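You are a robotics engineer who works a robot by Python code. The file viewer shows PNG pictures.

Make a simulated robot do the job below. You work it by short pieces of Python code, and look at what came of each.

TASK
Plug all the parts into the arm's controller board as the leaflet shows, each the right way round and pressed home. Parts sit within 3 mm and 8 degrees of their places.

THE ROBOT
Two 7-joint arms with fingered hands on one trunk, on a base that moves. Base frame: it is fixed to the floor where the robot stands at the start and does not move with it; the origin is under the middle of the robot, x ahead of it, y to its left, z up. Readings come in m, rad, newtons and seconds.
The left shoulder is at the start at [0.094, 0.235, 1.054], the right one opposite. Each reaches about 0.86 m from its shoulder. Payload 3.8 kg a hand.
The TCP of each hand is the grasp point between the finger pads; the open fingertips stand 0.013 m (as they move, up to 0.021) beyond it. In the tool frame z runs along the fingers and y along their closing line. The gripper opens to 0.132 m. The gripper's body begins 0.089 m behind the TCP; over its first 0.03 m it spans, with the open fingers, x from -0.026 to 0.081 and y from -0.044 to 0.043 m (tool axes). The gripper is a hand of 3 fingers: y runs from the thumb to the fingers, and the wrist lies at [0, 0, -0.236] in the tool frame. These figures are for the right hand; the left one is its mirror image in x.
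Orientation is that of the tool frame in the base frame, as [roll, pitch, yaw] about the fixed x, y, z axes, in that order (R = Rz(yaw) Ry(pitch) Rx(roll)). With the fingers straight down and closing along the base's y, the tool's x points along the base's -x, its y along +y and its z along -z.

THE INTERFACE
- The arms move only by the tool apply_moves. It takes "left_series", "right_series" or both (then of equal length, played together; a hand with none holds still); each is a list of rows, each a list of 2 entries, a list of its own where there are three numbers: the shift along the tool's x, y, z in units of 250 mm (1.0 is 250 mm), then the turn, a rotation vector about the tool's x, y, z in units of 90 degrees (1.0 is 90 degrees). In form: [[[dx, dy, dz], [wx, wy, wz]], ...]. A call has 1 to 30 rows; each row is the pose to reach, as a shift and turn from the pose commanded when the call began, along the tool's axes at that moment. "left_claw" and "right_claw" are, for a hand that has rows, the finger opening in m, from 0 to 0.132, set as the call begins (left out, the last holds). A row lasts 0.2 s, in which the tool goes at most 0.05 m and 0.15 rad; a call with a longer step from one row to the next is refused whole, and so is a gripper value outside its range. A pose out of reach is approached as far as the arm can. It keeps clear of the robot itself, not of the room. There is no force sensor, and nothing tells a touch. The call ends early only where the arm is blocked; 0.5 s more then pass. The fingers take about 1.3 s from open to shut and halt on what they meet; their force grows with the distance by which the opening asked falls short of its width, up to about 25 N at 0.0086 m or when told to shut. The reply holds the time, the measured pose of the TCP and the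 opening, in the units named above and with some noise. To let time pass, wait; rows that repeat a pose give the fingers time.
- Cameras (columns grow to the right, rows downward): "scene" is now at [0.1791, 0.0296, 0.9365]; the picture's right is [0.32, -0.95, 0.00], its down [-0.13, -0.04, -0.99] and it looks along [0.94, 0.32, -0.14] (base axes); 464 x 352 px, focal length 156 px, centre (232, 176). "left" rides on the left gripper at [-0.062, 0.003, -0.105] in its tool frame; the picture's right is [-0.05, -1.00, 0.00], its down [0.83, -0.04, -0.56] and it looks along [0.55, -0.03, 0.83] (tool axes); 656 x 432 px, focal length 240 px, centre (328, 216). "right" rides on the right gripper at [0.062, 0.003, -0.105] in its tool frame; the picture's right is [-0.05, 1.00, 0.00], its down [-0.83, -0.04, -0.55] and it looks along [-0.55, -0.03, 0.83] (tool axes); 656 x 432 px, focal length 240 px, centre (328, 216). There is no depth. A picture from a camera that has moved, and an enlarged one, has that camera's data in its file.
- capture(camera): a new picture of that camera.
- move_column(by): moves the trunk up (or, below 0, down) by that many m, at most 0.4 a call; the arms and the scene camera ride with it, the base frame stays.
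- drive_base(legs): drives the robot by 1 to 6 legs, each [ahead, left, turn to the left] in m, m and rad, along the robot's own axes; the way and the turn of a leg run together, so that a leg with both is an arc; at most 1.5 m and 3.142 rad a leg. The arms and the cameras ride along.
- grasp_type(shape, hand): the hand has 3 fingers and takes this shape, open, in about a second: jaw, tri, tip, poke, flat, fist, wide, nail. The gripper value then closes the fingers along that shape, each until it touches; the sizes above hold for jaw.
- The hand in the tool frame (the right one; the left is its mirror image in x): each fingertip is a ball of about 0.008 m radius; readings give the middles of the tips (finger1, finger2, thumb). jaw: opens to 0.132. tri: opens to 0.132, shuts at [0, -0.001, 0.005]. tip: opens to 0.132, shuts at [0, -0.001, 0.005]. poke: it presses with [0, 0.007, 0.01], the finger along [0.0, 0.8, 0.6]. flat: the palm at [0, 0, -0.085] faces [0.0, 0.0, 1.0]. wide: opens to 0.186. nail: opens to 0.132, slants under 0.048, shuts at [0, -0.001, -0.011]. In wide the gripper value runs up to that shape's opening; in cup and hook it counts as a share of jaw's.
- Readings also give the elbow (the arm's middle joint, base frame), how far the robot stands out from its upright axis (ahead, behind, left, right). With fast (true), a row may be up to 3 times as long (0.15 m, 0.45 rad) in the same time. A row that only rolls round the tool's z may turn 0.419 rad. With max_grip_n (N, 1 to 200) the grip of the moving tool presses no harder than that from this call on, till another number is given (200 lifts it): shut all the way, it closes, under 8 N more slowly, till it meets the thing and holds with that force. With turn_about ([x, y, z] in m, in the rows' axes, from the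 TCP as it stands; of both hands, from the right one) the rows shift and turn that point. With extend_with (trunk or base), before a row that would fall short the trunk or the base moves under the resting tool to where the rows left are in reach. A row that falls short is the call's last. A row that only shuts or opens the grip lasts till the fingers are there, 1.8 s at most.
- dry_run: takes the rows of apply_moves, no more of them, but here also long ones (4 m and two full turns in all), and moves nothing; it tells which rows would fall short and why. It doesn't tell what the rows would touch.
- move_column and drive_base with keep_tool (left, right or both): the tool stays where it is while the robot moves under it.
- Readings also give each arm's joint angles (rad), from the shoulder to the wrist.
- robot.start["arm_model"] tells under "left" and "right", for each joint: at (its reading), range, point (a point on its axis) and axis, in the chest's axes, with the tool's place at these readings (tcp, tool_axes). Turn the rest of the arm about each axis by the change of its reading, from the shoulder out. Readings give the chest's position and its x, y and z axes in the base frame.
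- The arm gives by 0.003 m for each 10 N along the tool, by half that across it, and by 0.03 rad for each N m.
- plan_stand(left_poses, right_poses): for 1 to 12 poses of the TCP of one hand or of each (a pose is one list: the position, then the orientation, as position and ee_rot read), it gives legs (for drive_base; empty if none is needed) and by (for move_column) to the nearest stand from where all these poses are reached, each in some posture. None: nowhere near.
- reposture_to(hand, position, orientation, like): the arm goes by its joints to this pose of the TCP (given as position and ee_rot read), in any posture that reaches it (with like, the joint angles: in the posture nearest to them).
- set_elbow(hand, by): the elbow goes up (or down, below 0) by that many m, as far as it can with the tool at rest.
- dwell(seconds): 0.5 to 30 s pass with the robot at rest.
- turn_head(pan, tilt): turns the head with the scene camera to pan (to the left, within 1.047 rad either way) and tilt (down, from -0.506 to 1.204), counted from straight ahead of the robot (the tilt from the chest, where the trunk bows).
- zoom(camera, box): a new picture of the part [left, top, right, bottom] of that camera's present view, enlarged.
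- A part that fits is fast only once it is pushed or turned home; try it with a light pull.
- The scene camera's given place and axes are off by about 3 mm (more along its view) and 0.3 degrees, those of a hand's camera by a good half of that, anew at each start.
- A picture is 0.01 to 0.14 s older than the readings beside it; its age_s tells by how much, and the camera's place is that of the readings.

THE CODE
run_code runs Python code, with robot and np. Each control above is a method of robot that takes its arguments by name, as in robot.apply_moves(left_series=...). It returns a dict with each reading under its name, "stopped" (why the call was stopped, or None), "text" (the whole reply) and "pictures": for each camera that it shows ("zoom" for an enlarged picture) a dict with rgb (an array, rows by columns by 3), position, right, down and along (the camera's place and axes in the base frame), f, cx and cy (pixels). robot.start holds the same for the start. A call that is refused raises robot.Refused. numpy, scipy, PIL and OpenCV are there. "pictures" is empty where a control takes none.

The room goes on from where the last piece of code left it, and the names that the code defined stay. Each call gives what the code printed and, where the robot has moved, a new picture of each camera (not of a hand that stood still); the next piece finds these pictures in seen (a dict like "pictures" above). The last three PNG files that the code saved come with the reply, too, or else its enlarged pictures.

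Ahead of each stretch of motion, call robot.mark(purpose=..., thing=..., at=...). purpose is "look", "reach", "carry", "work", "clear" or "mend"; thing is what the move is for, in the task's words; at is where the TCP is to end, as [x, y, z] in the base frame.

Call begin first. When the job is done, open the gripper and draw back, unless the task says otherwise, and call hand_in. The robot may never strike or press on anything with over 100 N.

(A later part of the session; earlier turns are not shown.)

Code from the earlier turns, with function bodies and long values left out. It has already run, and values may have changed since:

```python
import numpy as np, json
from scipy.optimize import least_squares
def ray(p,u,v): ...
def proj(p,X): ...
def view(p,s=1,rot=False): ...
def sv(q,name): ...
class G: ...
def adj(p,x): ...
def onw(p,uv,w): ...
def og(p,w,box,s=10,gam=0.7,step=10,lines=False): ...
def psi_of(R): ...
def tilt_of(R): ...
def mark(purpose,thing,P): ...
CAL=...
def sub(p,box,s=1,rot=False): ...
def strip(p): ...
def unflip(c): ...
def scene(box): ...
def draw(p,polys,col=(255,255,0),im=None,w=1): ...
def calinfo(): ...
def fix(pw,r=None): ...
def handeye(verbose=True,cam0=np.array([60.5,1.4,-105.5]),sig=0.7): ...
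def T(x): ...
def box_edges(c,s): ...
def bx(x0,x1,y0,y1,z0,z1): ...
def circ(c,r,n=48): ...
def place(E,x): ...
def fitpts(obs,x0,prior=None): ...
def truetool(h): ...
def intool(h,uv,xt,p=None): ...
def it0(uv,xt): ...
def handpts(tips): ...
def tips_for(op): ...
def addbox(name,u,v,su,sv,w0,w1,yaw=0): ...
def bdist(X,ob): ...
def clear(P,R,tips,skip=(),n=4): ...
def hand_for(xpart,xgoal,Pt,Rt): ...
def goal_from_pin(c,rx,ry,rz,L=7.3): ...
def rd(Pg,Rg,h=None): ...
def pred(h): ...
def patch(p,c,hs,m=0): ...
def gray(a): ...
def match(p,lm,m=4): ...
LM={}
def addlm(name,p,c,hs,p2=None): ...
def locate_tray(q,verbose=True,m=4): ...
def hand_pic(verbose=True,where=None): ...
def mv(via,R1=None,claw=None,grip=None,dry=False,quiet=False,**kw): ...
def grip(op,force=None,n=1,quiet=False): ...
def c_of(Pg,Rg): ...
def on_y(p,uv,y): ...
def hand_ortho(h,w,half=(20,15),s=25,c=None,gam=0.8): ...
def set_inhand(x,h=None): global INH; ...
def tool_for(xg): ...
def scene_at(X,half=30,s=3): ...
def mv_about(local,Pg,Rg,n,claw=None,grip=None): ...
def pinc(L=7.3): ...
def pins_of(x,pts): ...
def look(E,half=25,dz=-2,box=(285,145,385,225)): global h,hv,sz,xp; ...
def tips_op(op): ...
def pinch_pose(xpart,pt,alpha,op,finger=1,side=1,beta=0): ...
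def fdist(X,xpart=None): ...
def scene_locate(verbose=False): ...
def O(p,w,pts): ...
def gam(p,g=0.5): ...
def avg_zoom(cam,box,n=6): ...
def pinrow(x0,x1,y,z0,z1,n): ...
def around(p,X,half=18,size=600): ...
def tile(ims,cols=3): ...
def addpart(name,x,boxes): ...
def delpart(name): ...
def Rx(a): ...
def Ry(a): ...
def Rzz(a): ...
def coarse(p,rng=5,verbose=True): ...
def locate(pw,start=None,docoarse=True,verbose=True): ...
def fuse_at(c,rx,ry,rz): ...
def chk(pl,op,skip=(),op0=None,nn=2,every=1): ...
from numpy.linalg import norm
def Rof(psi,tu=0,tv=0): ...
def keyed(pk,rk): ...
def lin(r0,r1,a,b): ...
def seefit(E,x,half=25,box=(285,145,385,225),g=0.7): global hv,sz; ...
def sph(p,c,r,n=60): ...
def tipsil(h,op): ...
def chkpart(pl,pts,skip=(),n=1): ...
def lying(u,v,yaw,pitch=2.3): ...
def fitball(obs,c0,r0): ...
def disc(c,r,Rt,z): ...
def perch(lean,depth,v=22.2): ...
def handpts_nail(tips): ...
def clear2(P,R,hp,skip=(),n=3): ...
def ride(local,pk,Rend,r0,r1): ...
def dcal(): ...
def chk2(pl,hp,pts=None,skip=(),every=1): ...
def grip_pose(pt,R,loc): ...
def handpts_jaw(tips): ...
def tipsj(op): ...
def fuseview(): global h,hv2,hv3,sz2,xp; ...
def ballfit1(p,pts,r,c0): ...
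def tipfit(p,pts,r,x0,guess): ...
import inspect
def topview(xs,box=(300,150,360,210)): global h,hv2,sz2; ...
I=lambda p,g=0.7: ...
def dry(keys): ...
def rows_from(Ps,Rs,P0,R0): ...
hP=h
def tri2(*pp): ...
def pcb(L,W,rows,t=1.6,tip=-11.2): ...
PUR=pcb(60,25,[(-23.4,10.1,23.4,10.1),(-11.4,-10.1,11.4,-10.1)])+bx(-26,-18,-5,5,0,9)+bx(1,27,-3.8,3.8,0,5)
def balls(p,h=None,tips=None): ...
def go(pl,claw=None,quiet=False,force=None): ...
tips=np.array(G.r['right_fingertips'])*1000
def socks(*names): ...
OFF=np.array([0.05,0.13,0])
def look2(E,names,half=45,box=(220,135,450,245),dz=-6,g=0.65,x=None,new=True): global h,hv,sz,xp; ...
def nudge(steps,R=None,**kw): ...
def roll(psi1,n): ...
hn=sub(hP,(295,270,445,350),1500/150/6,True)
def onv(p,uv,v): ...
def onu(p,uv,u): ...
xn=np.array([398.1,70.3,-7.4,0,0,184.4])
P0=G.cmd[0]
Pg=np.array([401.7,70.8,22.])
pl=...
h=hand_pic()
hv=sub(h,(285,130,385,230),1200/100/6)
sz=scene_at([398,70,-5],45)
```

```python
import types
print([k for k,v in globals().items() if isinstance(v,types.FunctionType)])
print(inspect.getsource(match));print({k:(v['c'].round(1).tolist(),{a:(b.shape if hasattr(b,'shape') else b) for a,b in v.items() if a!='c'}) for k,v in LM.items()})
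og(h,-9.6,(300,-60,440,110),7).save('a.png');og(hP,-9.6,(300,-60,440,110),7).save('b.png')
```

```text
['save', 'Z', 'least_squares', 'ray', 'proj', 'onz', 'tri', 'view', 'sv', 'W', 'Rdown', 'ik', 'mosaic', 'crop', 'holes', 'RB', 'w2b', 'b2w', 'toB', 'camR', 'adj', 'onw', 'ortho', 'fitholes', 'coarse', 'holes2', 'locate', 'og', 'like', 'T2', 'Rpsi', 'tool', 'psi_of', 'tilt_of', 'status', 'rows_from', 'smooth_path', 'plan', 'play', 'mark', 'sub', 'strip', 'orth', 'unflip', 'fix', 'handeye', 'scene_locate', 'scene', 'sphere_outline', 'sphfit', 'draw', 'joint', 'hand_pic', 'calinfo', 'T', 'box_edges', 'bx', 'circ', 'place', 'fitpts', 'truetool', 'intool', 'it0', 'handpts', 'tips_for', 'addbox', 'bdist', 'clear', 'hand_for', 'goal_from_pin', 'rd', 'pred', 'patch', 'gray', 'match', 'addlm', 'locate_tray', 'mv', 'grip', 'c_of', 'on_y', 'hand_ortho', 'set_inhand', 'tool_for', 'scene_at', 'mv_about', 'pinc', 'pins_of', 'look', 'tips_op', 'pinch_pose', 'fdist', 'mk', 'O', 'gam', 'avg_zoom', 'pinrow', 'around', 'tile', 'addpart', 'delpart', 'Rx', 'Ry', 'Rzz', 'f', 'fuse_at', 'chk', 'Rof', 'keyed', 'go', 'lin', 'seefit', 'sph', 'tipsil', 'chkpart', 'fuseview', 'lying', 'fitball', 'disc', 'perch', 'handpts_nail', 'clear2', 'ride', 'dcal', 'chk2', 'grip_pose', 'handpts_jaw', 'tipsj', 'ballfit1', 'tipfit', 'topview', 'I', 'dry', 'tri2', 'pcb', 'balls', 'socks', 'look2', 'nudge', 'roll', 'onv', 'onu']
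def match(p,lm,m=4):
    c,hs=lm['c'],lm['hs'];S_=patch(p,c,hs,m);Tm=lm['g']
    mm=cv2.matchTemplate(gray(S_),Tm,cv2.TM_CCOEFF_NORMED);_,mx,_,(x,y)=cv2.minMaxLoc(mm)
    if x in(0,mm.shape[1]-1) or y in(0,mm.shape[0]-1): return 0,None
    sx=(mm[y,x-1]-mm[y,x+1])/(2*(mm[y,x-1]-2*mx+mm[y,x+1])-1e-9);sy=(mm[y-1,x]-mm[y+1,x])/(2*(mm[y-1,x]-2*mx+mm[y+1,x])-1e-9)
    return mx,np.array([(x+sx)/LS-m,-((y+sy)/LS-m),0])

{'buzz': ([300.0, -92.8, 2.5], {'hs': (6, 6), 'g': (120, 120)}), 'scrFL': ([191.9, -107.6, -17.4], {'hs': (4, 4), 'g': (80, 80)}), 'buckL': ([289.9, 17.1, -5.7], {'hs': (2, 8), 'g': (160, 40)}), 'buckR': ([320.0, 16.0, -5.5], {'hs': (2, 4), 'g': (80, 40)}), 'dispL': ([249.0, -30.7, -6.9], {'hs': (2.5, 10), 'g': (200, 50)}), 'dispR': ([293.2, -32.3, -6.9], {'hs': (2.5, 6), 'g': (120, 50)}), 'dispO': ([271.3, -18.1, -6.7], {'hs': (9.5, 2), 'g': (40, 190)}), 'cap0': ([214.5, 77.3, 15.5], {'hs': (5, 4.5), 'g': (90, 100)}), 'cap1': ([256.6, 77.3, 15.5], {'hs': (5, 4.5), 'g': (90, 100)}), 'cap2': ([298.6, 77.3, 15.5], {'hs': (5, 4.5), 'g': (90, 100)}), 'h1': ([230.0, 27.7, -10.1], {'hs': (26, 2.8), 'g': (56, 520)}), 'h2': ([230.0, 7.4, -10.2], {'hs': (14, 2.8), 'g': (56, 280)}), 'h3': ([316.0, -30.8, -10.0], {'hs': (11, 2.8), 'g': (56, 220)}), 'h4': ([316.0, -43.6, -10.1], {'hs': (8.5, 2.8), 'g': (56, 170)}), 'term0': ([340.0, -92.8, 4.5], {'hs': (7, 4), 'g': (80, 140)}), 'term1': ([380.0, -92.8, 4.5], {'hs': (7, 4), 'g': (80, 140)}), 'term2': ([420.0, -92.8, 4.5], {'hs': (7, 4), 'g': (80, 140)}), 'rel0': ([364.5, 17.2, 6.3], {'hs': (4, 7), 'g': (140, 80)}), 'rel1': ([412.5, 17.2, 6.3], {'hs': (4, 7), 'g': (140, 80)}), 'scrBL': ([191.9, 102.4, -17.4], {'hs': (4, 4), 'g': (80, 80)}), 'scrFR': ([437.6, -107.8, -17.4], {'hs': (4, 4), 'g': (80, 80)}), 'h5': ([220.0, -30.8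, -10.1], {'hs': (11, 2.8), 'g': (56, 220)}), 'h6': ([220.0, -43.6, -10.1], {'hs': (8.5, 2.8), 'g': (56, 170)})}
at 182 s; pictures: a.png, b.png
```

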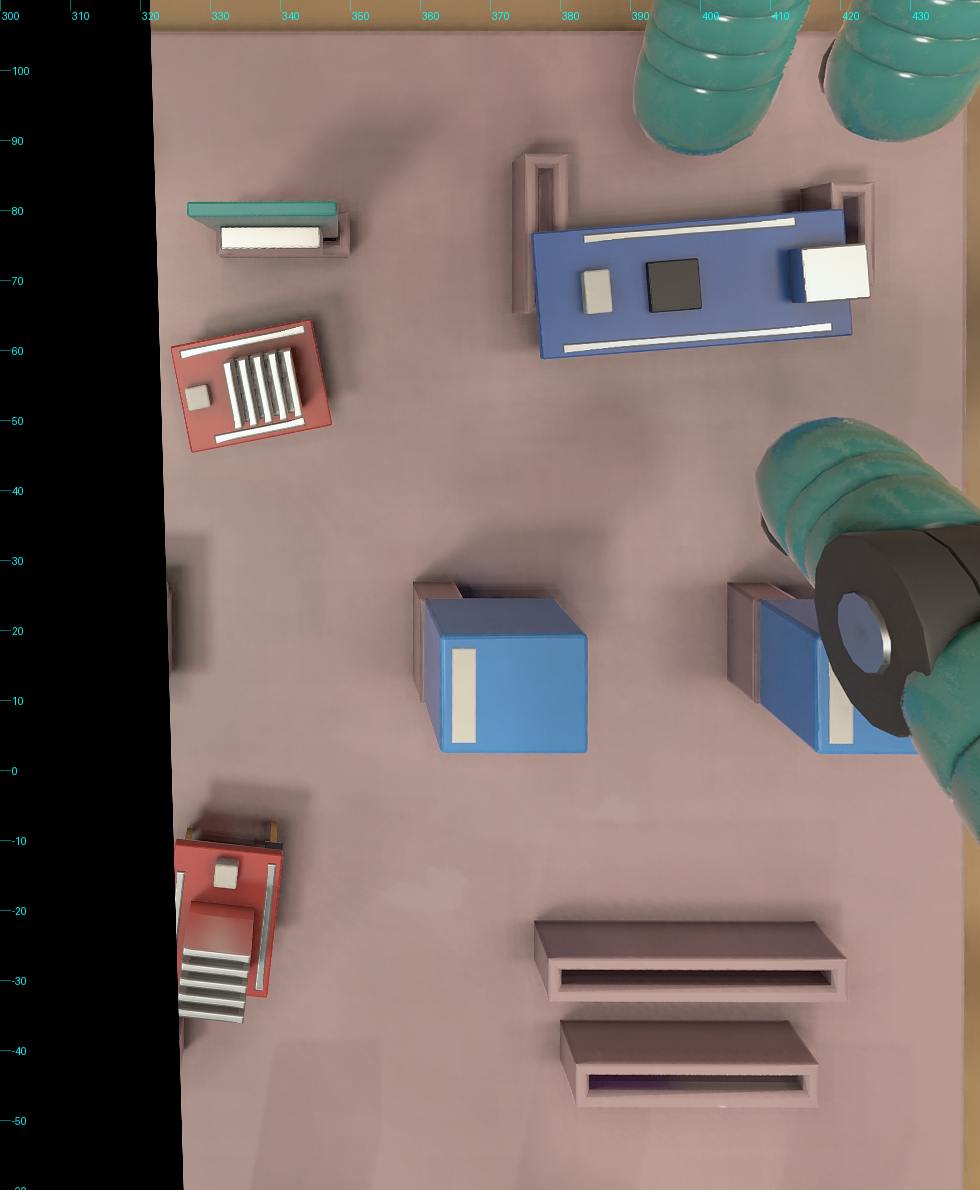

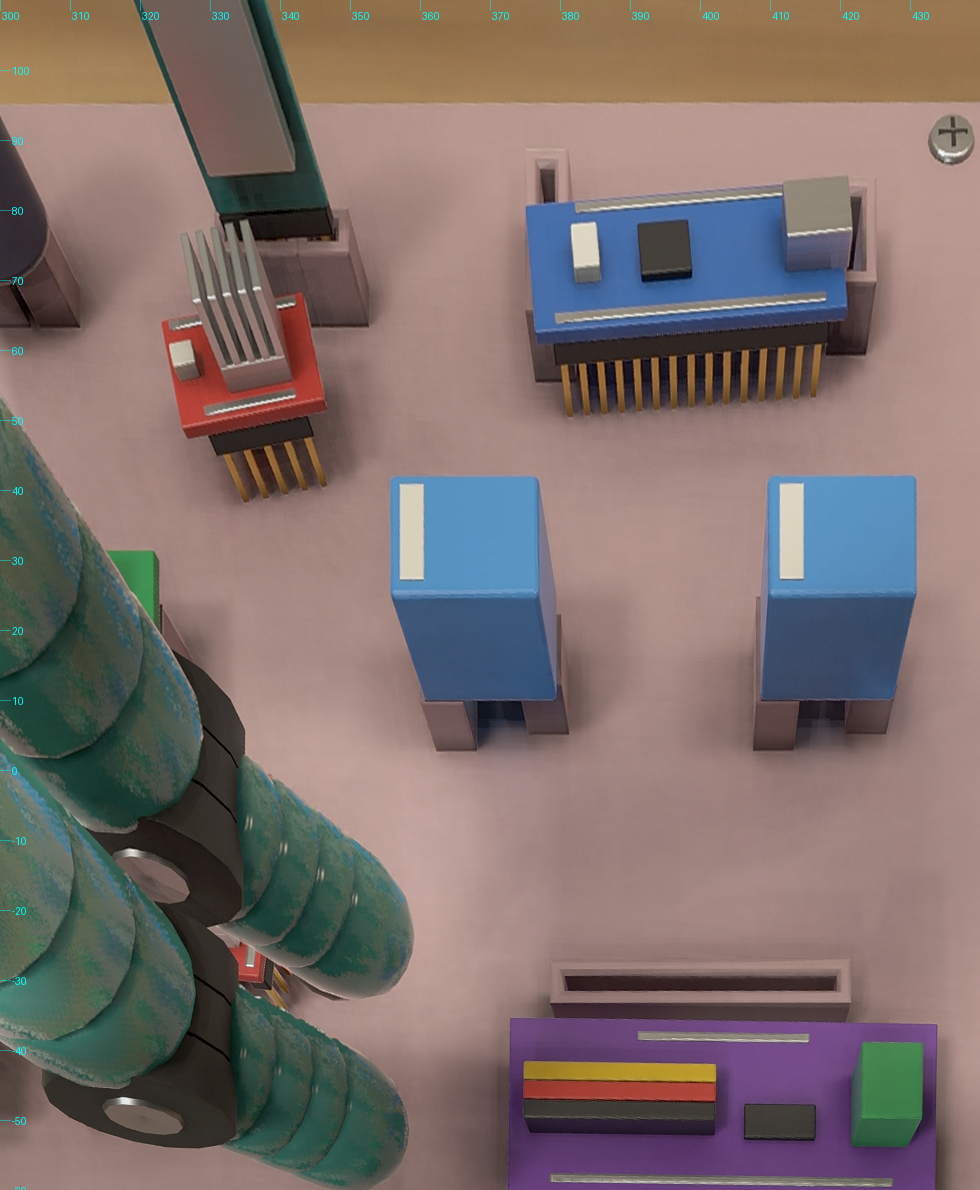

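```python
def o2b(px,w=-9.6,box=(300,-60,440,110),s=7): return np.array([box[0]+px[0]/s,box[3]-px[1]/s,w])
A=[(526,154),(569,154),(874,183),(548,958),(846,958),(846,1001),(548,1001)];Bq=[(526,149),(569,149),(876,179),(551,960),(850,960),(850,1003),(551,1003)]
px=proj(h,np.array([o2b(a) for a in A]));X=np.array([o2b(b) for b in Bq])
mx,d=match(h,LM['rel0'],2);px=np.vstack([px,proj(h,LM['rel0']['c']+d)]);X=np.vstack([X,LM['rel0']['c']])
def refix(q0,X,px):
    def f(x):
        p=adj(q0,x);dist=norm(X-p['position'],axis=1)
        return np.r_[((proj(p,X)-px)*(dist/p['f'])[:,None]).ravel()/0.15,x[:3]/1.5,x[3:]/2.5]
    s=least_squares(f,np.zeros(6));print(s.x.round(2),(s.fun[:-6]*0.15).round(2));return adj(q0,s.x)
h=refix(h,X,px);G.h=h;CAL[-1]['pb']=strip(h);hN=h
Pt,Rt=truetool(h);print(Pt,Pt-G.cmd[0],psi_of(Rt),tilt_of(Rt))
hv=sub(h,(285,130,385,230),1200/100/6)
pts={'fl':(342,27),'bl':(737,12),'br':(742,853),'fr':(409,866),'lA':(375,96),'lB':(430,820),'sA':(708,168),'sB':(717,741)}
for k,a in pts.items(): print(k,onw(hv,a,-7.4).round(2))
print('usb',tri2((hv,(498,762)),(hn,(1183,438))),tri2((hv,(506,908)),(hn,(1284,429))),tri2((hv,(647,903)),(hn,(1273,378))))
print('btn',tri2((hv,(480,169)),(hn,(846,485))),tri2((hv,(612,241)),(hn,(883,437))))
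print('chip',tri2((hv,(480,360)),(hn,(953,487))),tri2((hv,(631,490)),(hn,(1028,430))))
print('corner',tri2((hv,(342,27)),(hn,(783,556))),tri2((hv,(737,12)),(hn,(771,427))),tri2((hv,(409,866)),(hn,(1288,510))))
sv(gam(sub(h,(270,0,400,90),1300/130/6),0.7),'a.png')
```

```text
[-0.27  0.47  0.96 -0.7  -0.57  2.15] [ 0.12  0.01  0.11 -0.04 -0.1  -0.08  0.04  0.18 -0.13 -0.07 -0.08 -0.08  0.1   0.17 -0.06 -0.12]
[403.1331  69.2321  21.1197] [ 1.4331 -1.5679 -0.1803] 94.61870050169118 [-0.0451 -0.2928]
fl [[376.96  59.24  -7.4 ]]
bl [[375.72  77.08  -7.4 ]]
br [[419.45  80.57  -7.4 ]]
fr [[420.87  62.74  -7.4 ]]
lA [[380.    60.75  -7.4 ]]
lB [[417.99  63.83  -7.4 ]]
sA [[382.81  76.25  -7.4 ]]
sB [[412.75  78.76  -7.4 ]]
usb ([411.83, 67.3, -2.88], [0.11, 0.11]) ([420.57, 67.98, -2.93], [0.04, 0.04]) ([420.19, 75.38, -3.1], [0.03, 0.03])
btn ([382.53, 65.67, -5.08], [0.03, 0.03]) ([385.67, 71.88, -4.95], [0.07, 0.07])
chip ([391.78, 65.86, -5.82], [0.08, 0.08]) ([398.36, 73.47, -5.98], [0.06, 0.06])
corner ([376.97, 59.27, -7.17], [0.07, 0.07]) ([375.57, 77.03, -7.07], [0.07, 0.07]) ([420.65, 62.72, -7.22], [0.1, 0.1])
at 182 s; pictures: a.png
```

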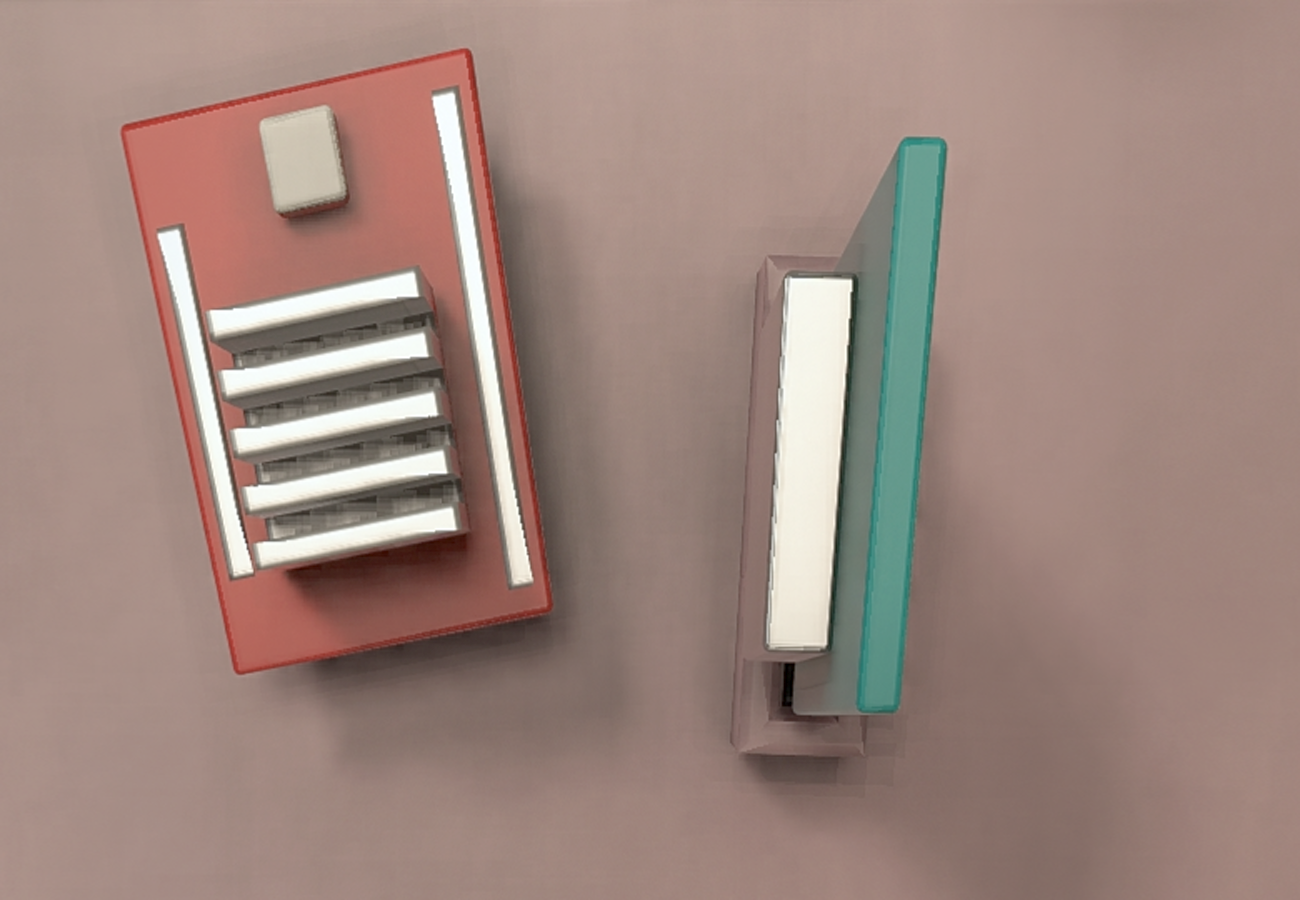

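```python
addlm('hNa',h,[400,-30.25,-10.1],(21,2.8));addlm('hNb',h,[400,-45.45,-10.1],(17,2.8));addlm('hSL',h,[378,85,-10.1],(2.8,3.5));addlm('drv2',h,[328,53.5,-5.3],(2.5,2.5),hP)
NANO=pcb(44,18,[(-18.5,7.6,18.5,7.6),(-14.5,-7.6,14.5,-7.6)])+bx(-22.1,-13.4,-3.75,3.75,0,4.2)+bx(12.3,16,-3,3,0,2.2)+bx(-0.4,6.7,-3.55,3.55,0,1.3)
NANOP=[[22,9,0],[22,-9,0],[-22,-9,0],[-22,9,0],[-22.1,3.75,4.2],[-22.1,-3.75,4.2]]
xn,res=fitpts([(hv,NANOP,[(341,27),(738,11),(743,854),(408,867),(505,909),(648,904)])],[398.2,69.9,-7.2,0,0,184.56],prior=[5,5,0.5,0.3,0.3,5]);print(xn.round(2),res.round(2))
t,R=T(xn);Rg=Rof(xn[5]-90,0,0.9);Pg=grip_pose(t+R@[-3.5,0,0.9],Rg,[0,-0.2,4.5]);Pc,Rc=c_of(Pg,Rg);Pc[2]-=0.3;print(Pg,Pc)
print(clear2(Pg,Rg,handpts_jaw(tipsj(26)),('nano.0',),4),clear2(Pg,Rg,handpts_jaw(tipsj(17)),('nano.0',),4))
pl=keyed([(1,Pc+[0.3,-0.3,18]),(2,Pc+[0,0,9]),(3,Pc+[0,0,2.5]),(4,Pc)],[(2,psi_of(Rc),*tilt_of(Rc))])
mark('reach','blue nano CPU',Pg);go(pl,claw=26)
def pregrip(E,x,half=35,box=(270,130,400,260)):
    global h,hv,sz,tips
    h=hand_pic();tips=np.array(G.r['right_fingertips'])*1000;Pt,Rt=truetool(h);t,R=T(x)
    print('open %.1f'%(G.r['right_opening']*1000),tips.round(1).tolist(),'\ntips in part frame',((tips@Rt.T+Pt-t)@R).round(2).tolist())
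    hv=sub(h,box,min(1600/(box[2]-box[0]),1100/(box[3]-box[1]))/6);draw(hv,balls(hv),col=(255,0,0),im=draw(gam(hv,0.7),place(E,x))).save('a.png')
    scene_locate();sz=scene_at(np.array(x[:3]),half);draw(sz,balls(sz),col=(255,0,0),im=draw(gam(sz,0.7),place(E,x))).save('b.png')
pregrip(NANO,xn)
```

```text
drv2 0.87 [328.03  53.53  -5.  ] 0.04
[398.19  69.91  -7.06  -0.02   0.02 184.54] [-0.02  0.1   0.05 -0.05  0.02  0.09 -0.03  0.09 -0.02 -0.1  -0.01 -0.13 -0.    0.    0.04 -0.01  0.01 -0.  ]
[401.661   70.3115  -1.6577] [400.2279  71.8794  -1.7775]
[(0.5, 'hSL', 'f1'), (1.7, 'tray', 'thn'), (3.2, 'hSR', 'f2'), (4.4, 'rel1', 'thd')] [(0.5, 'hSR', 'f2'), (0.6, 'hSL', 'f1'), (1.6, 'tray', 'thn'), (6.5, 'rel1', 'thm')]
rows 4 max step 9.0 mm 0.010 rad
t 182.7 P [400.24  72.56   0.32] psi 94.26 tilt [-0.07  0.95] open 23.6 stopped None q [ 2.18  1.61 -1.78  1.72  1.81 -1.33  0.44]
tray fix 5 adj [ 0.37 -1.65 -1.14 -0.12 -1.01  0.63] res {} rms 0.04
true tool [400.72  70.93  -0.77] psi 94.30 tilt [-0.01  0.94] true-cmd [ 0.49 -0.95  1.01]
open 23.6 [[11.6, 21.0, 5.1], [-11.6, 21.1, 5.9], [-0.1, -21.7, 5.7]] 
tips in part frame [[8.9, -21.95, 1.52], [-14.3, -21.96, 0.74], [-2.62, 20.78, 0.25]]
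at 183 s; pictures: scene, right, a.png, b.png
```

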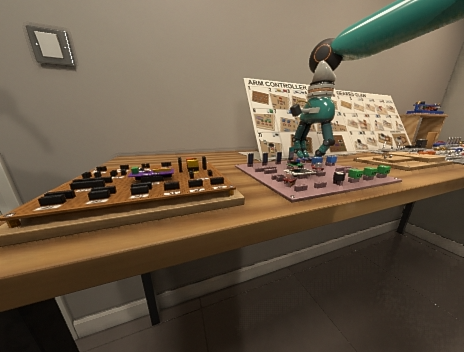

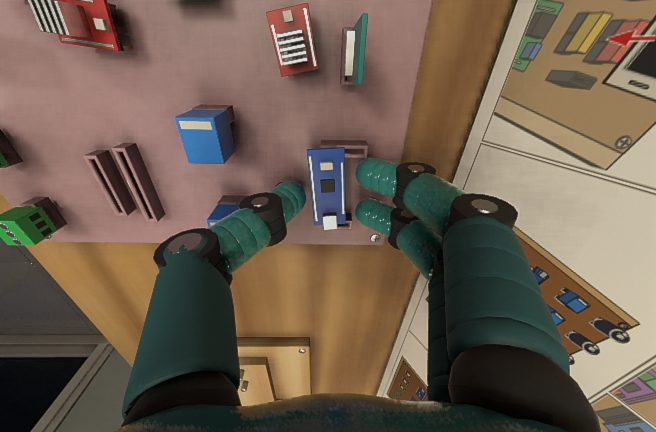

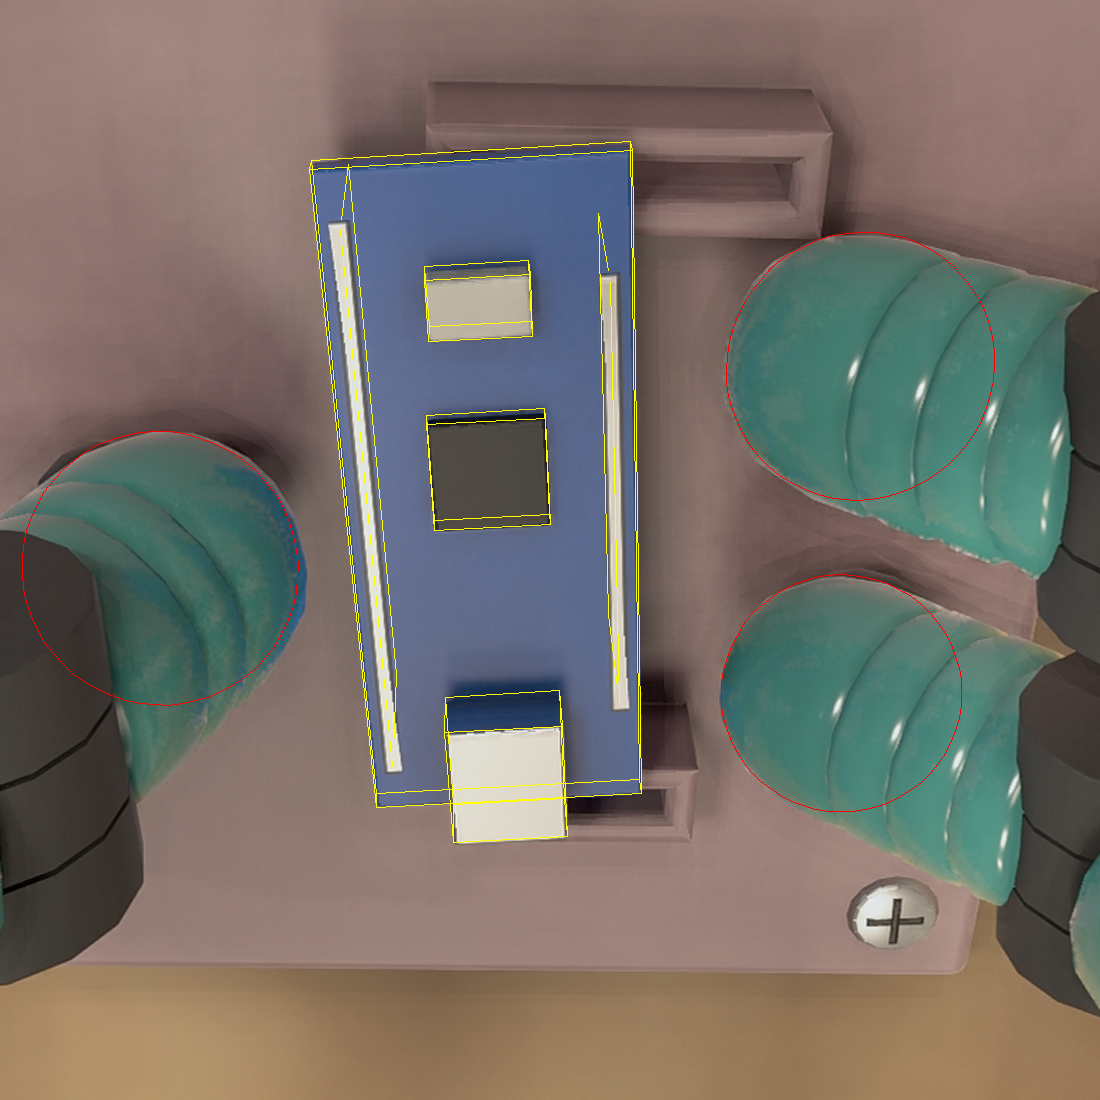

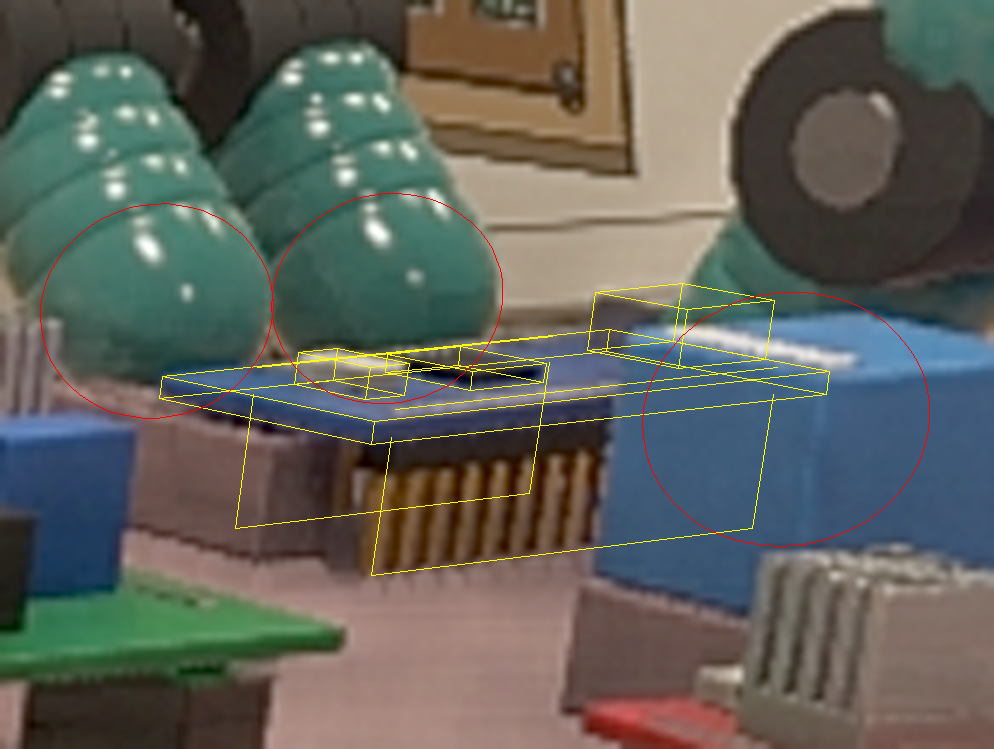

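```python
nudge([(0.6,-0.4,-0.3)]*4,claw=8,force=5)
pregrip(NANO,xn)
```

```text
t 184.1 P [400.57  70.69  -1.48] psi 94.26 tilt [-0.07  0.95] open 14.9 stopped None q [ 2.18  1.61 -1.78  1.72  1.81 -1.32  0.44]
tray fix 5 adj [ 0.82 -0.27  0.15  0.81 -1.28  0.88] res {} rms 0.05
true tool [401.52  70.55  -1.25] psi 94.32 tilt [0.   0.99] true-cmd [ 0.69 -0.93  0.83]
open 14.9 [[11.9, 15.7, 5.8], [-12.2, 15.0, 5.3], [-0.4, -15.7, 4.8]] 
tips in part frame [[8.46, -16.22, 0.26], [-15.63, -15.42, 0.78], [-3.71, 15.24, 0.75]]
at 184 s; pictures: scene, right, a.png, b.png
```

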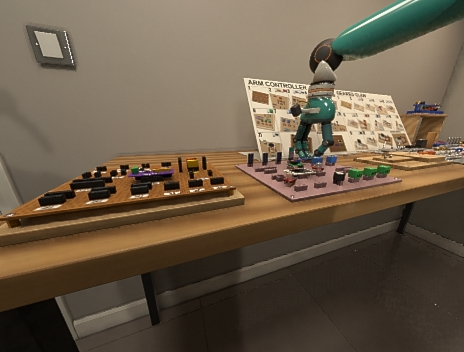

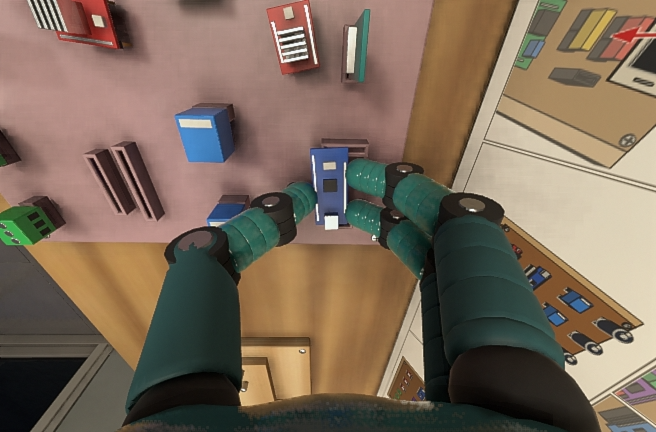

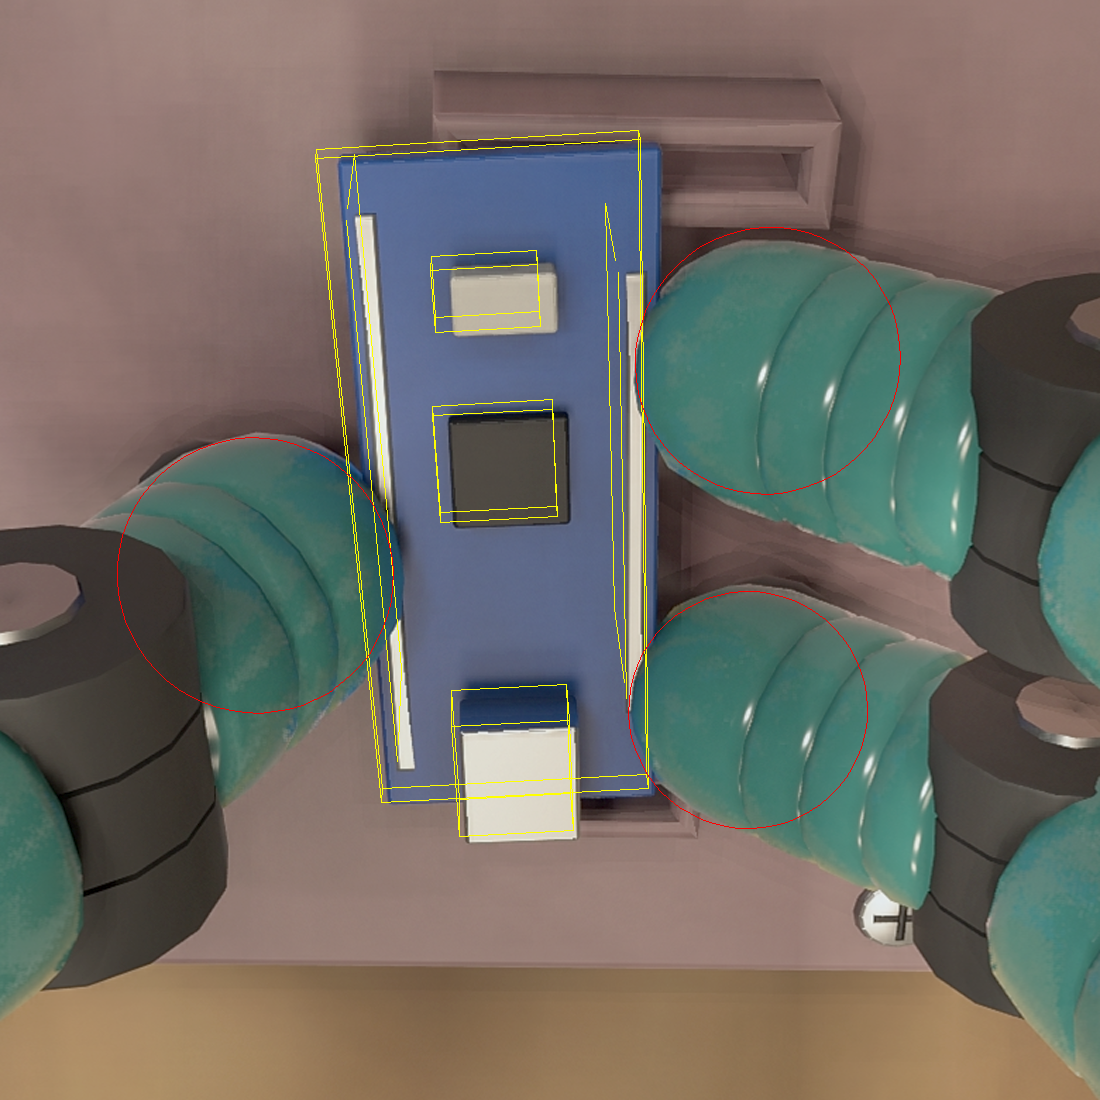

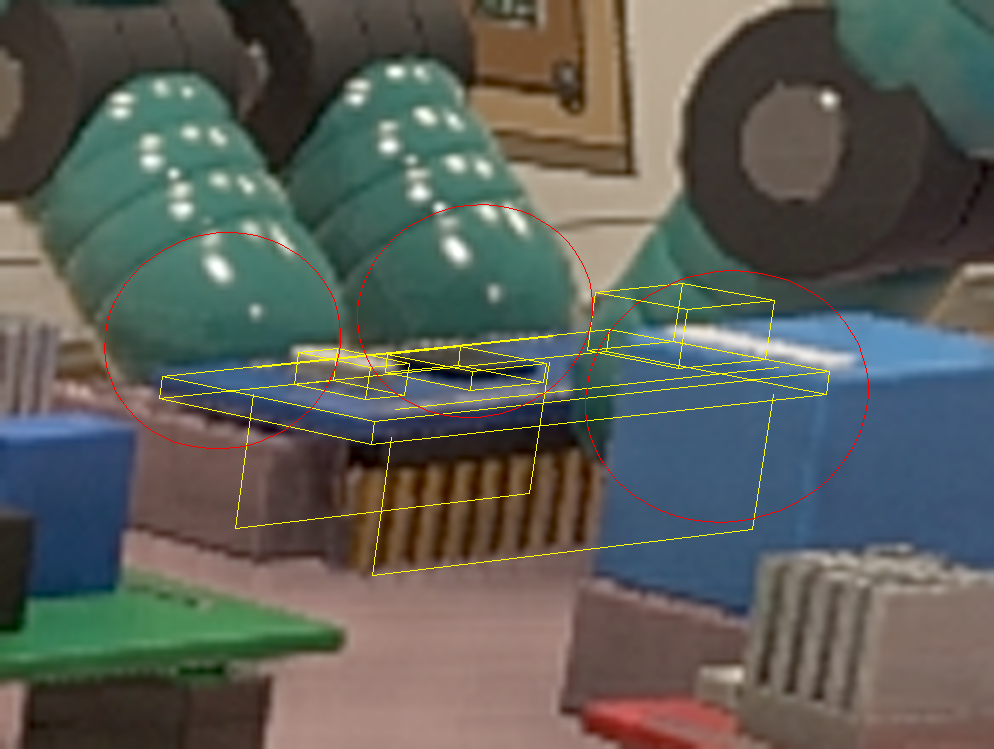

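```python
xn2,res=fitpts([(hv,NANOP,[(338,162),(662,151),(657,794),(388,802),(468,842),(579,838)])],xn,prior=[5,5,0.7,1,1,5]);print(xn2.round(2),res.round(2));set_inhand(xn2)
delpart('nano')
xg=np.r_[np.array([-72,-18,23.2])+OFF,0,0,0];Pg,Rg=tool_for(xg);print(Pg,psi_of(Rg),tilt_of(Rg))
Pc=Pg-[0,-0.7,2.0];ps=psi_of(Rg)%360;P0=G.cmd[0]
pl=keyed([(1,P0+[0,0,3]),(2,P0+[0,0,12]),(3,P0+[-1,-2,27]),(5,[388,45,54]),(8,[325,0,60]),(21,[-35,-20,56]),(24,Pc+[2,0,17]),(27,Pc)],[(3,psi_of(G.cmd[1]),*tilt_of(G.cmd[1]))]+lin(3,26,[psi_of(G.cmd[1]),*tilt_of(G.cmd[1])],[ps,*tilt_of(Rg)]))
r=robot.dry_run(right_series=rows_from(*pl));print(r['text'])
NPA=[(x,y,z) for x in(-22,0,22) for y,z in((9,-1.6),(-9,-1.6),(7.6,-11.2),(-7.6,-11.2))]
chk2(pl,handpts_jaw(tips),NPA,every=3)
assert 'every row' in r['text']
mark('carry','blue nano CPU',Pg);go(pl)
look2(NANO,('sCPa','sCPb'),35,(280,130,380,240))
```

```text
[398.53  70.75  -7.02  -0.55  -0.3  183.58] [-0.02  0.04  0.05 -0.04 -0.09  0.07  0.05  0.14 -0.1  -0.11  0.1  -0.1   0.01  0.03  0.01 -0.08 -0.05 -0.03]
in hand [2.97 0.32 5.77]
[-74.8901 -17.5429  28.9856] 270.74389639088594 [-0.3588 -0.4405]
rows 27 max step 32.0 mm 0.140 rad
every row is in reach
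right fingertips at the last pose, as now bent (base frame): [[0.654, 0.492, 0.869], [0.658, 0.515, 0.869], [0.687, 0.498, 0.87]]
0 [401.5  70.6   1.8] [(1.6, 'hSR', 'f2'), (1.8, 'hSL', 'f1')] (-1.0, 'hSL')
3 [396.4  58.9  43.1] [(26.9, 'rel1', 'thn'), (27.5, 'radio', 'f1')] (24.0, 'radio')
6 [350.4   9.3  60.1] [(40.0, 'rel0', 'f2n'), (42.4, 'radio', 'f2d')] (36.8, 'rel0')
9 [273.7  -7.   60.8] [(50.2, 'disp', 'thn'), (52.2, 'buck.1', 'f2n')] (44.5, 'buck.1')
12 [182.  -13.9  60.3] [(56.2, 'hD0a', 'thn'), (59.6, 'h2', 'thn')] (54.8, 'drv0.1')
15 [ 87.5 -18.3  59.5] [(29.1, 'yellow', 'f2n'), (32.7, 'sdispL', 'f2n')] (22.9, 'sdispR')
18 [  5.6 -20.5  58.1] [(21.7, 'pur.1', 'f2n'), (25.8, 'pur.2', 'thn')] (19.8, 'pur.1')
21 [-51.  -20.1  54.4] [(27.3, 'pur.1', 'thn'), (30.9, 'pur.0', 'thn')] (17.0, 'pur.1')
24 [-73.3 -17.8  38.3] [(15.5, 'sCPb', 'f2n'), (16.6, 'sCPa', 'thn')] (12.8, 'sCPa')
26 [-74.2 -17.8  27.8] [(6.4, 'sCPb', 'f1n'), (6.8, 'sCPa', 'th')] (2.3, 'sCPa')
t 189.8 P [-74.42 -15.9   28.62] psi 270.58 tilt [-0.51 -0.73] open 7.1 stopped None q [ 2.29  0.53 -1.44  1.63  1.82 -1.46 -1.58]
board fix nh 1630 dpos [-0.77 -1.28  0.6 ] drot [ 1.6 -1.2  1.3]
true tool [-75.06 -17.09  29.14] psi 270.66 tilt [-0.44 -0.63] true-cmd [-0.17 -0.25  2.16]
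tips [[12.0, 12.3, 5.1], [-11.8, 11.9, 4.5], [0.3, -13.0, 3.9]] open 7.1
pred [-72.13 -17.44  23.36  -0.19   0.08  -0.09]
at 190 s; pictures: scene, right, a.png, b.png
```

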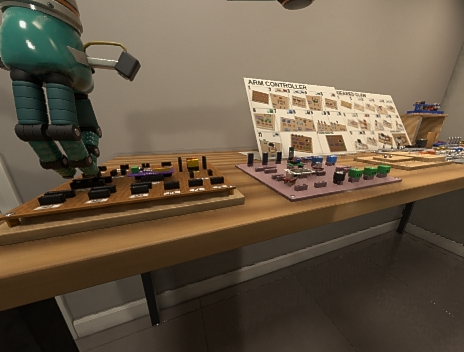

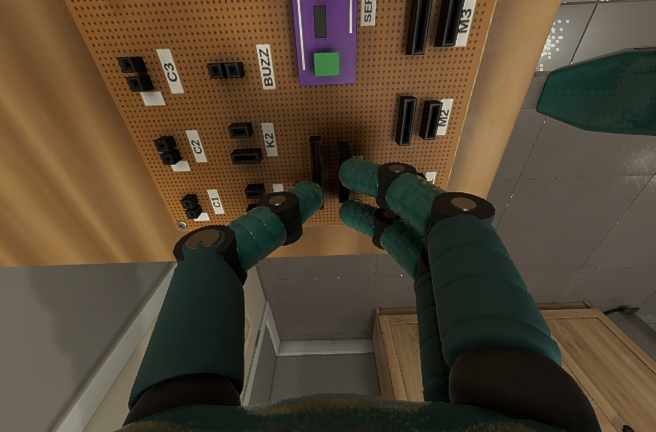

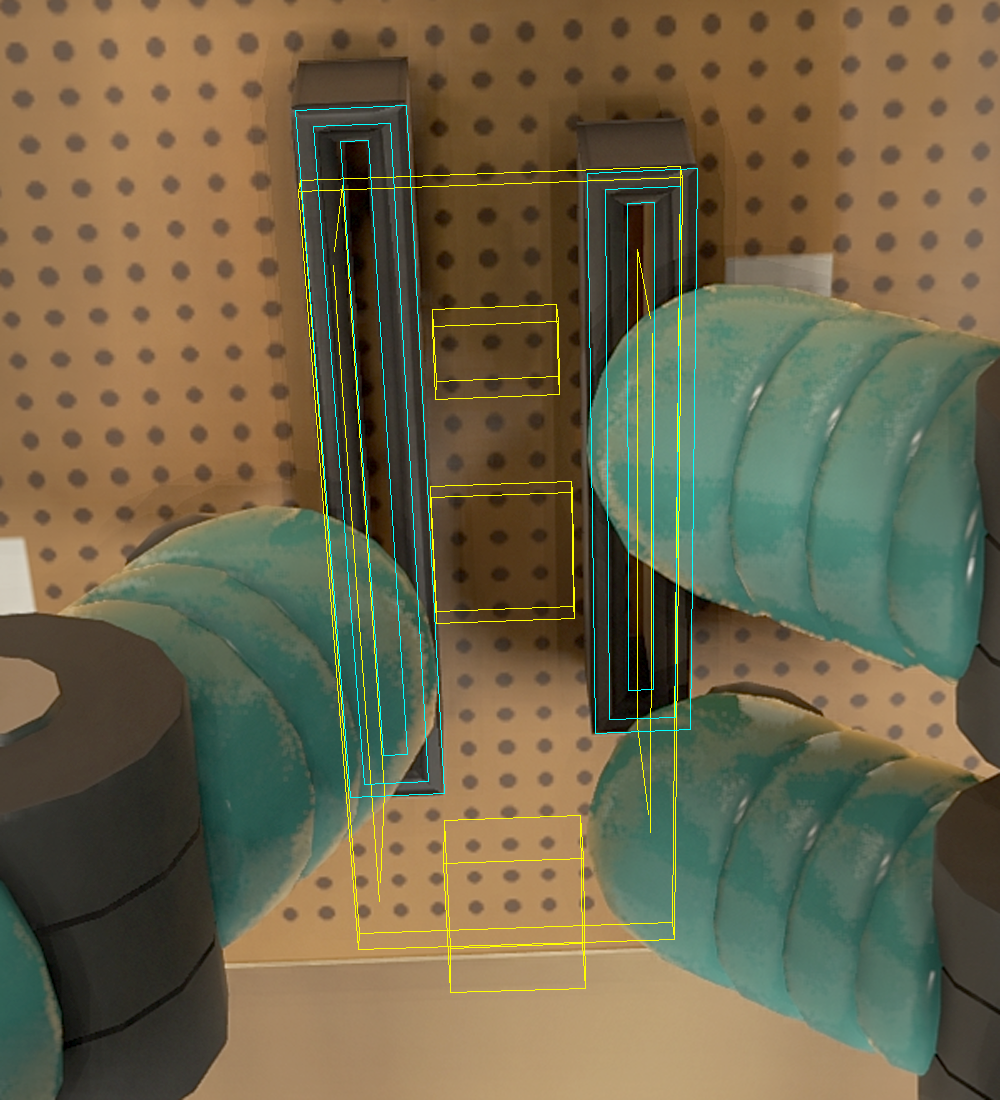

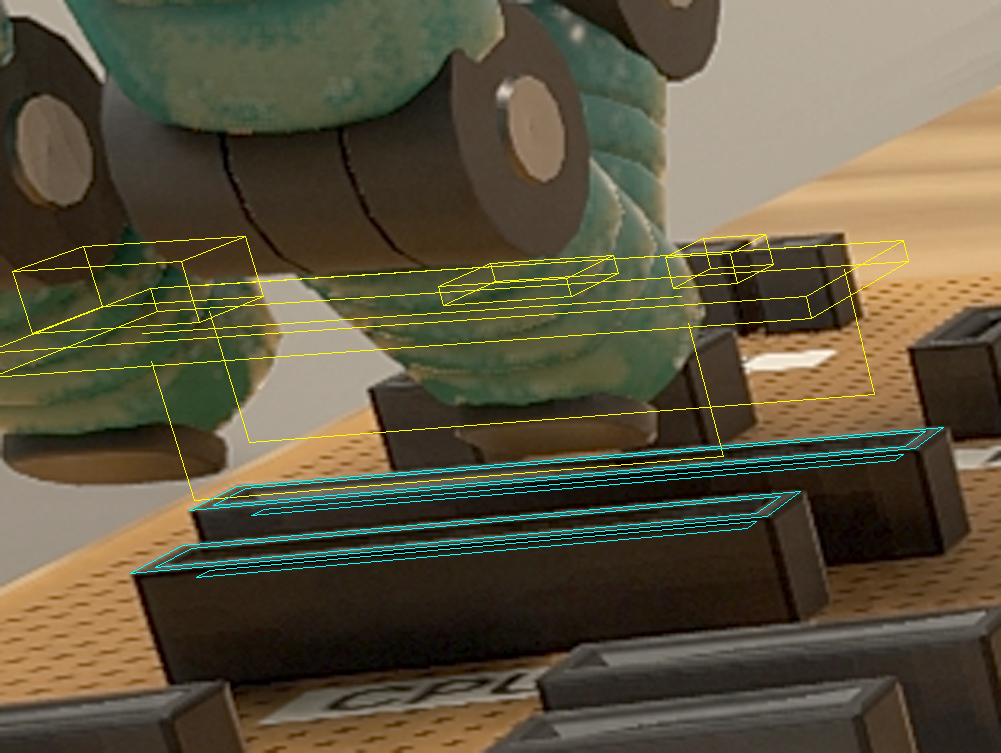

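```python
sz=scene_at([398,70,-5],55);draw(gam(sz,0.7),place(NANO,xn2)).save('a.png')
m=scene([225,135,415,215]);sv(gam(view(m,1500/m['rgb'].shape[1]),0.7),'b.png')
m=scene([0,140,260,240]);sv(gam(view(m,1600/m['rgb'].shape[1]),0.7),'c.png')
```

```text
at 190 s; pictures: a.png, b.png, c.png
```

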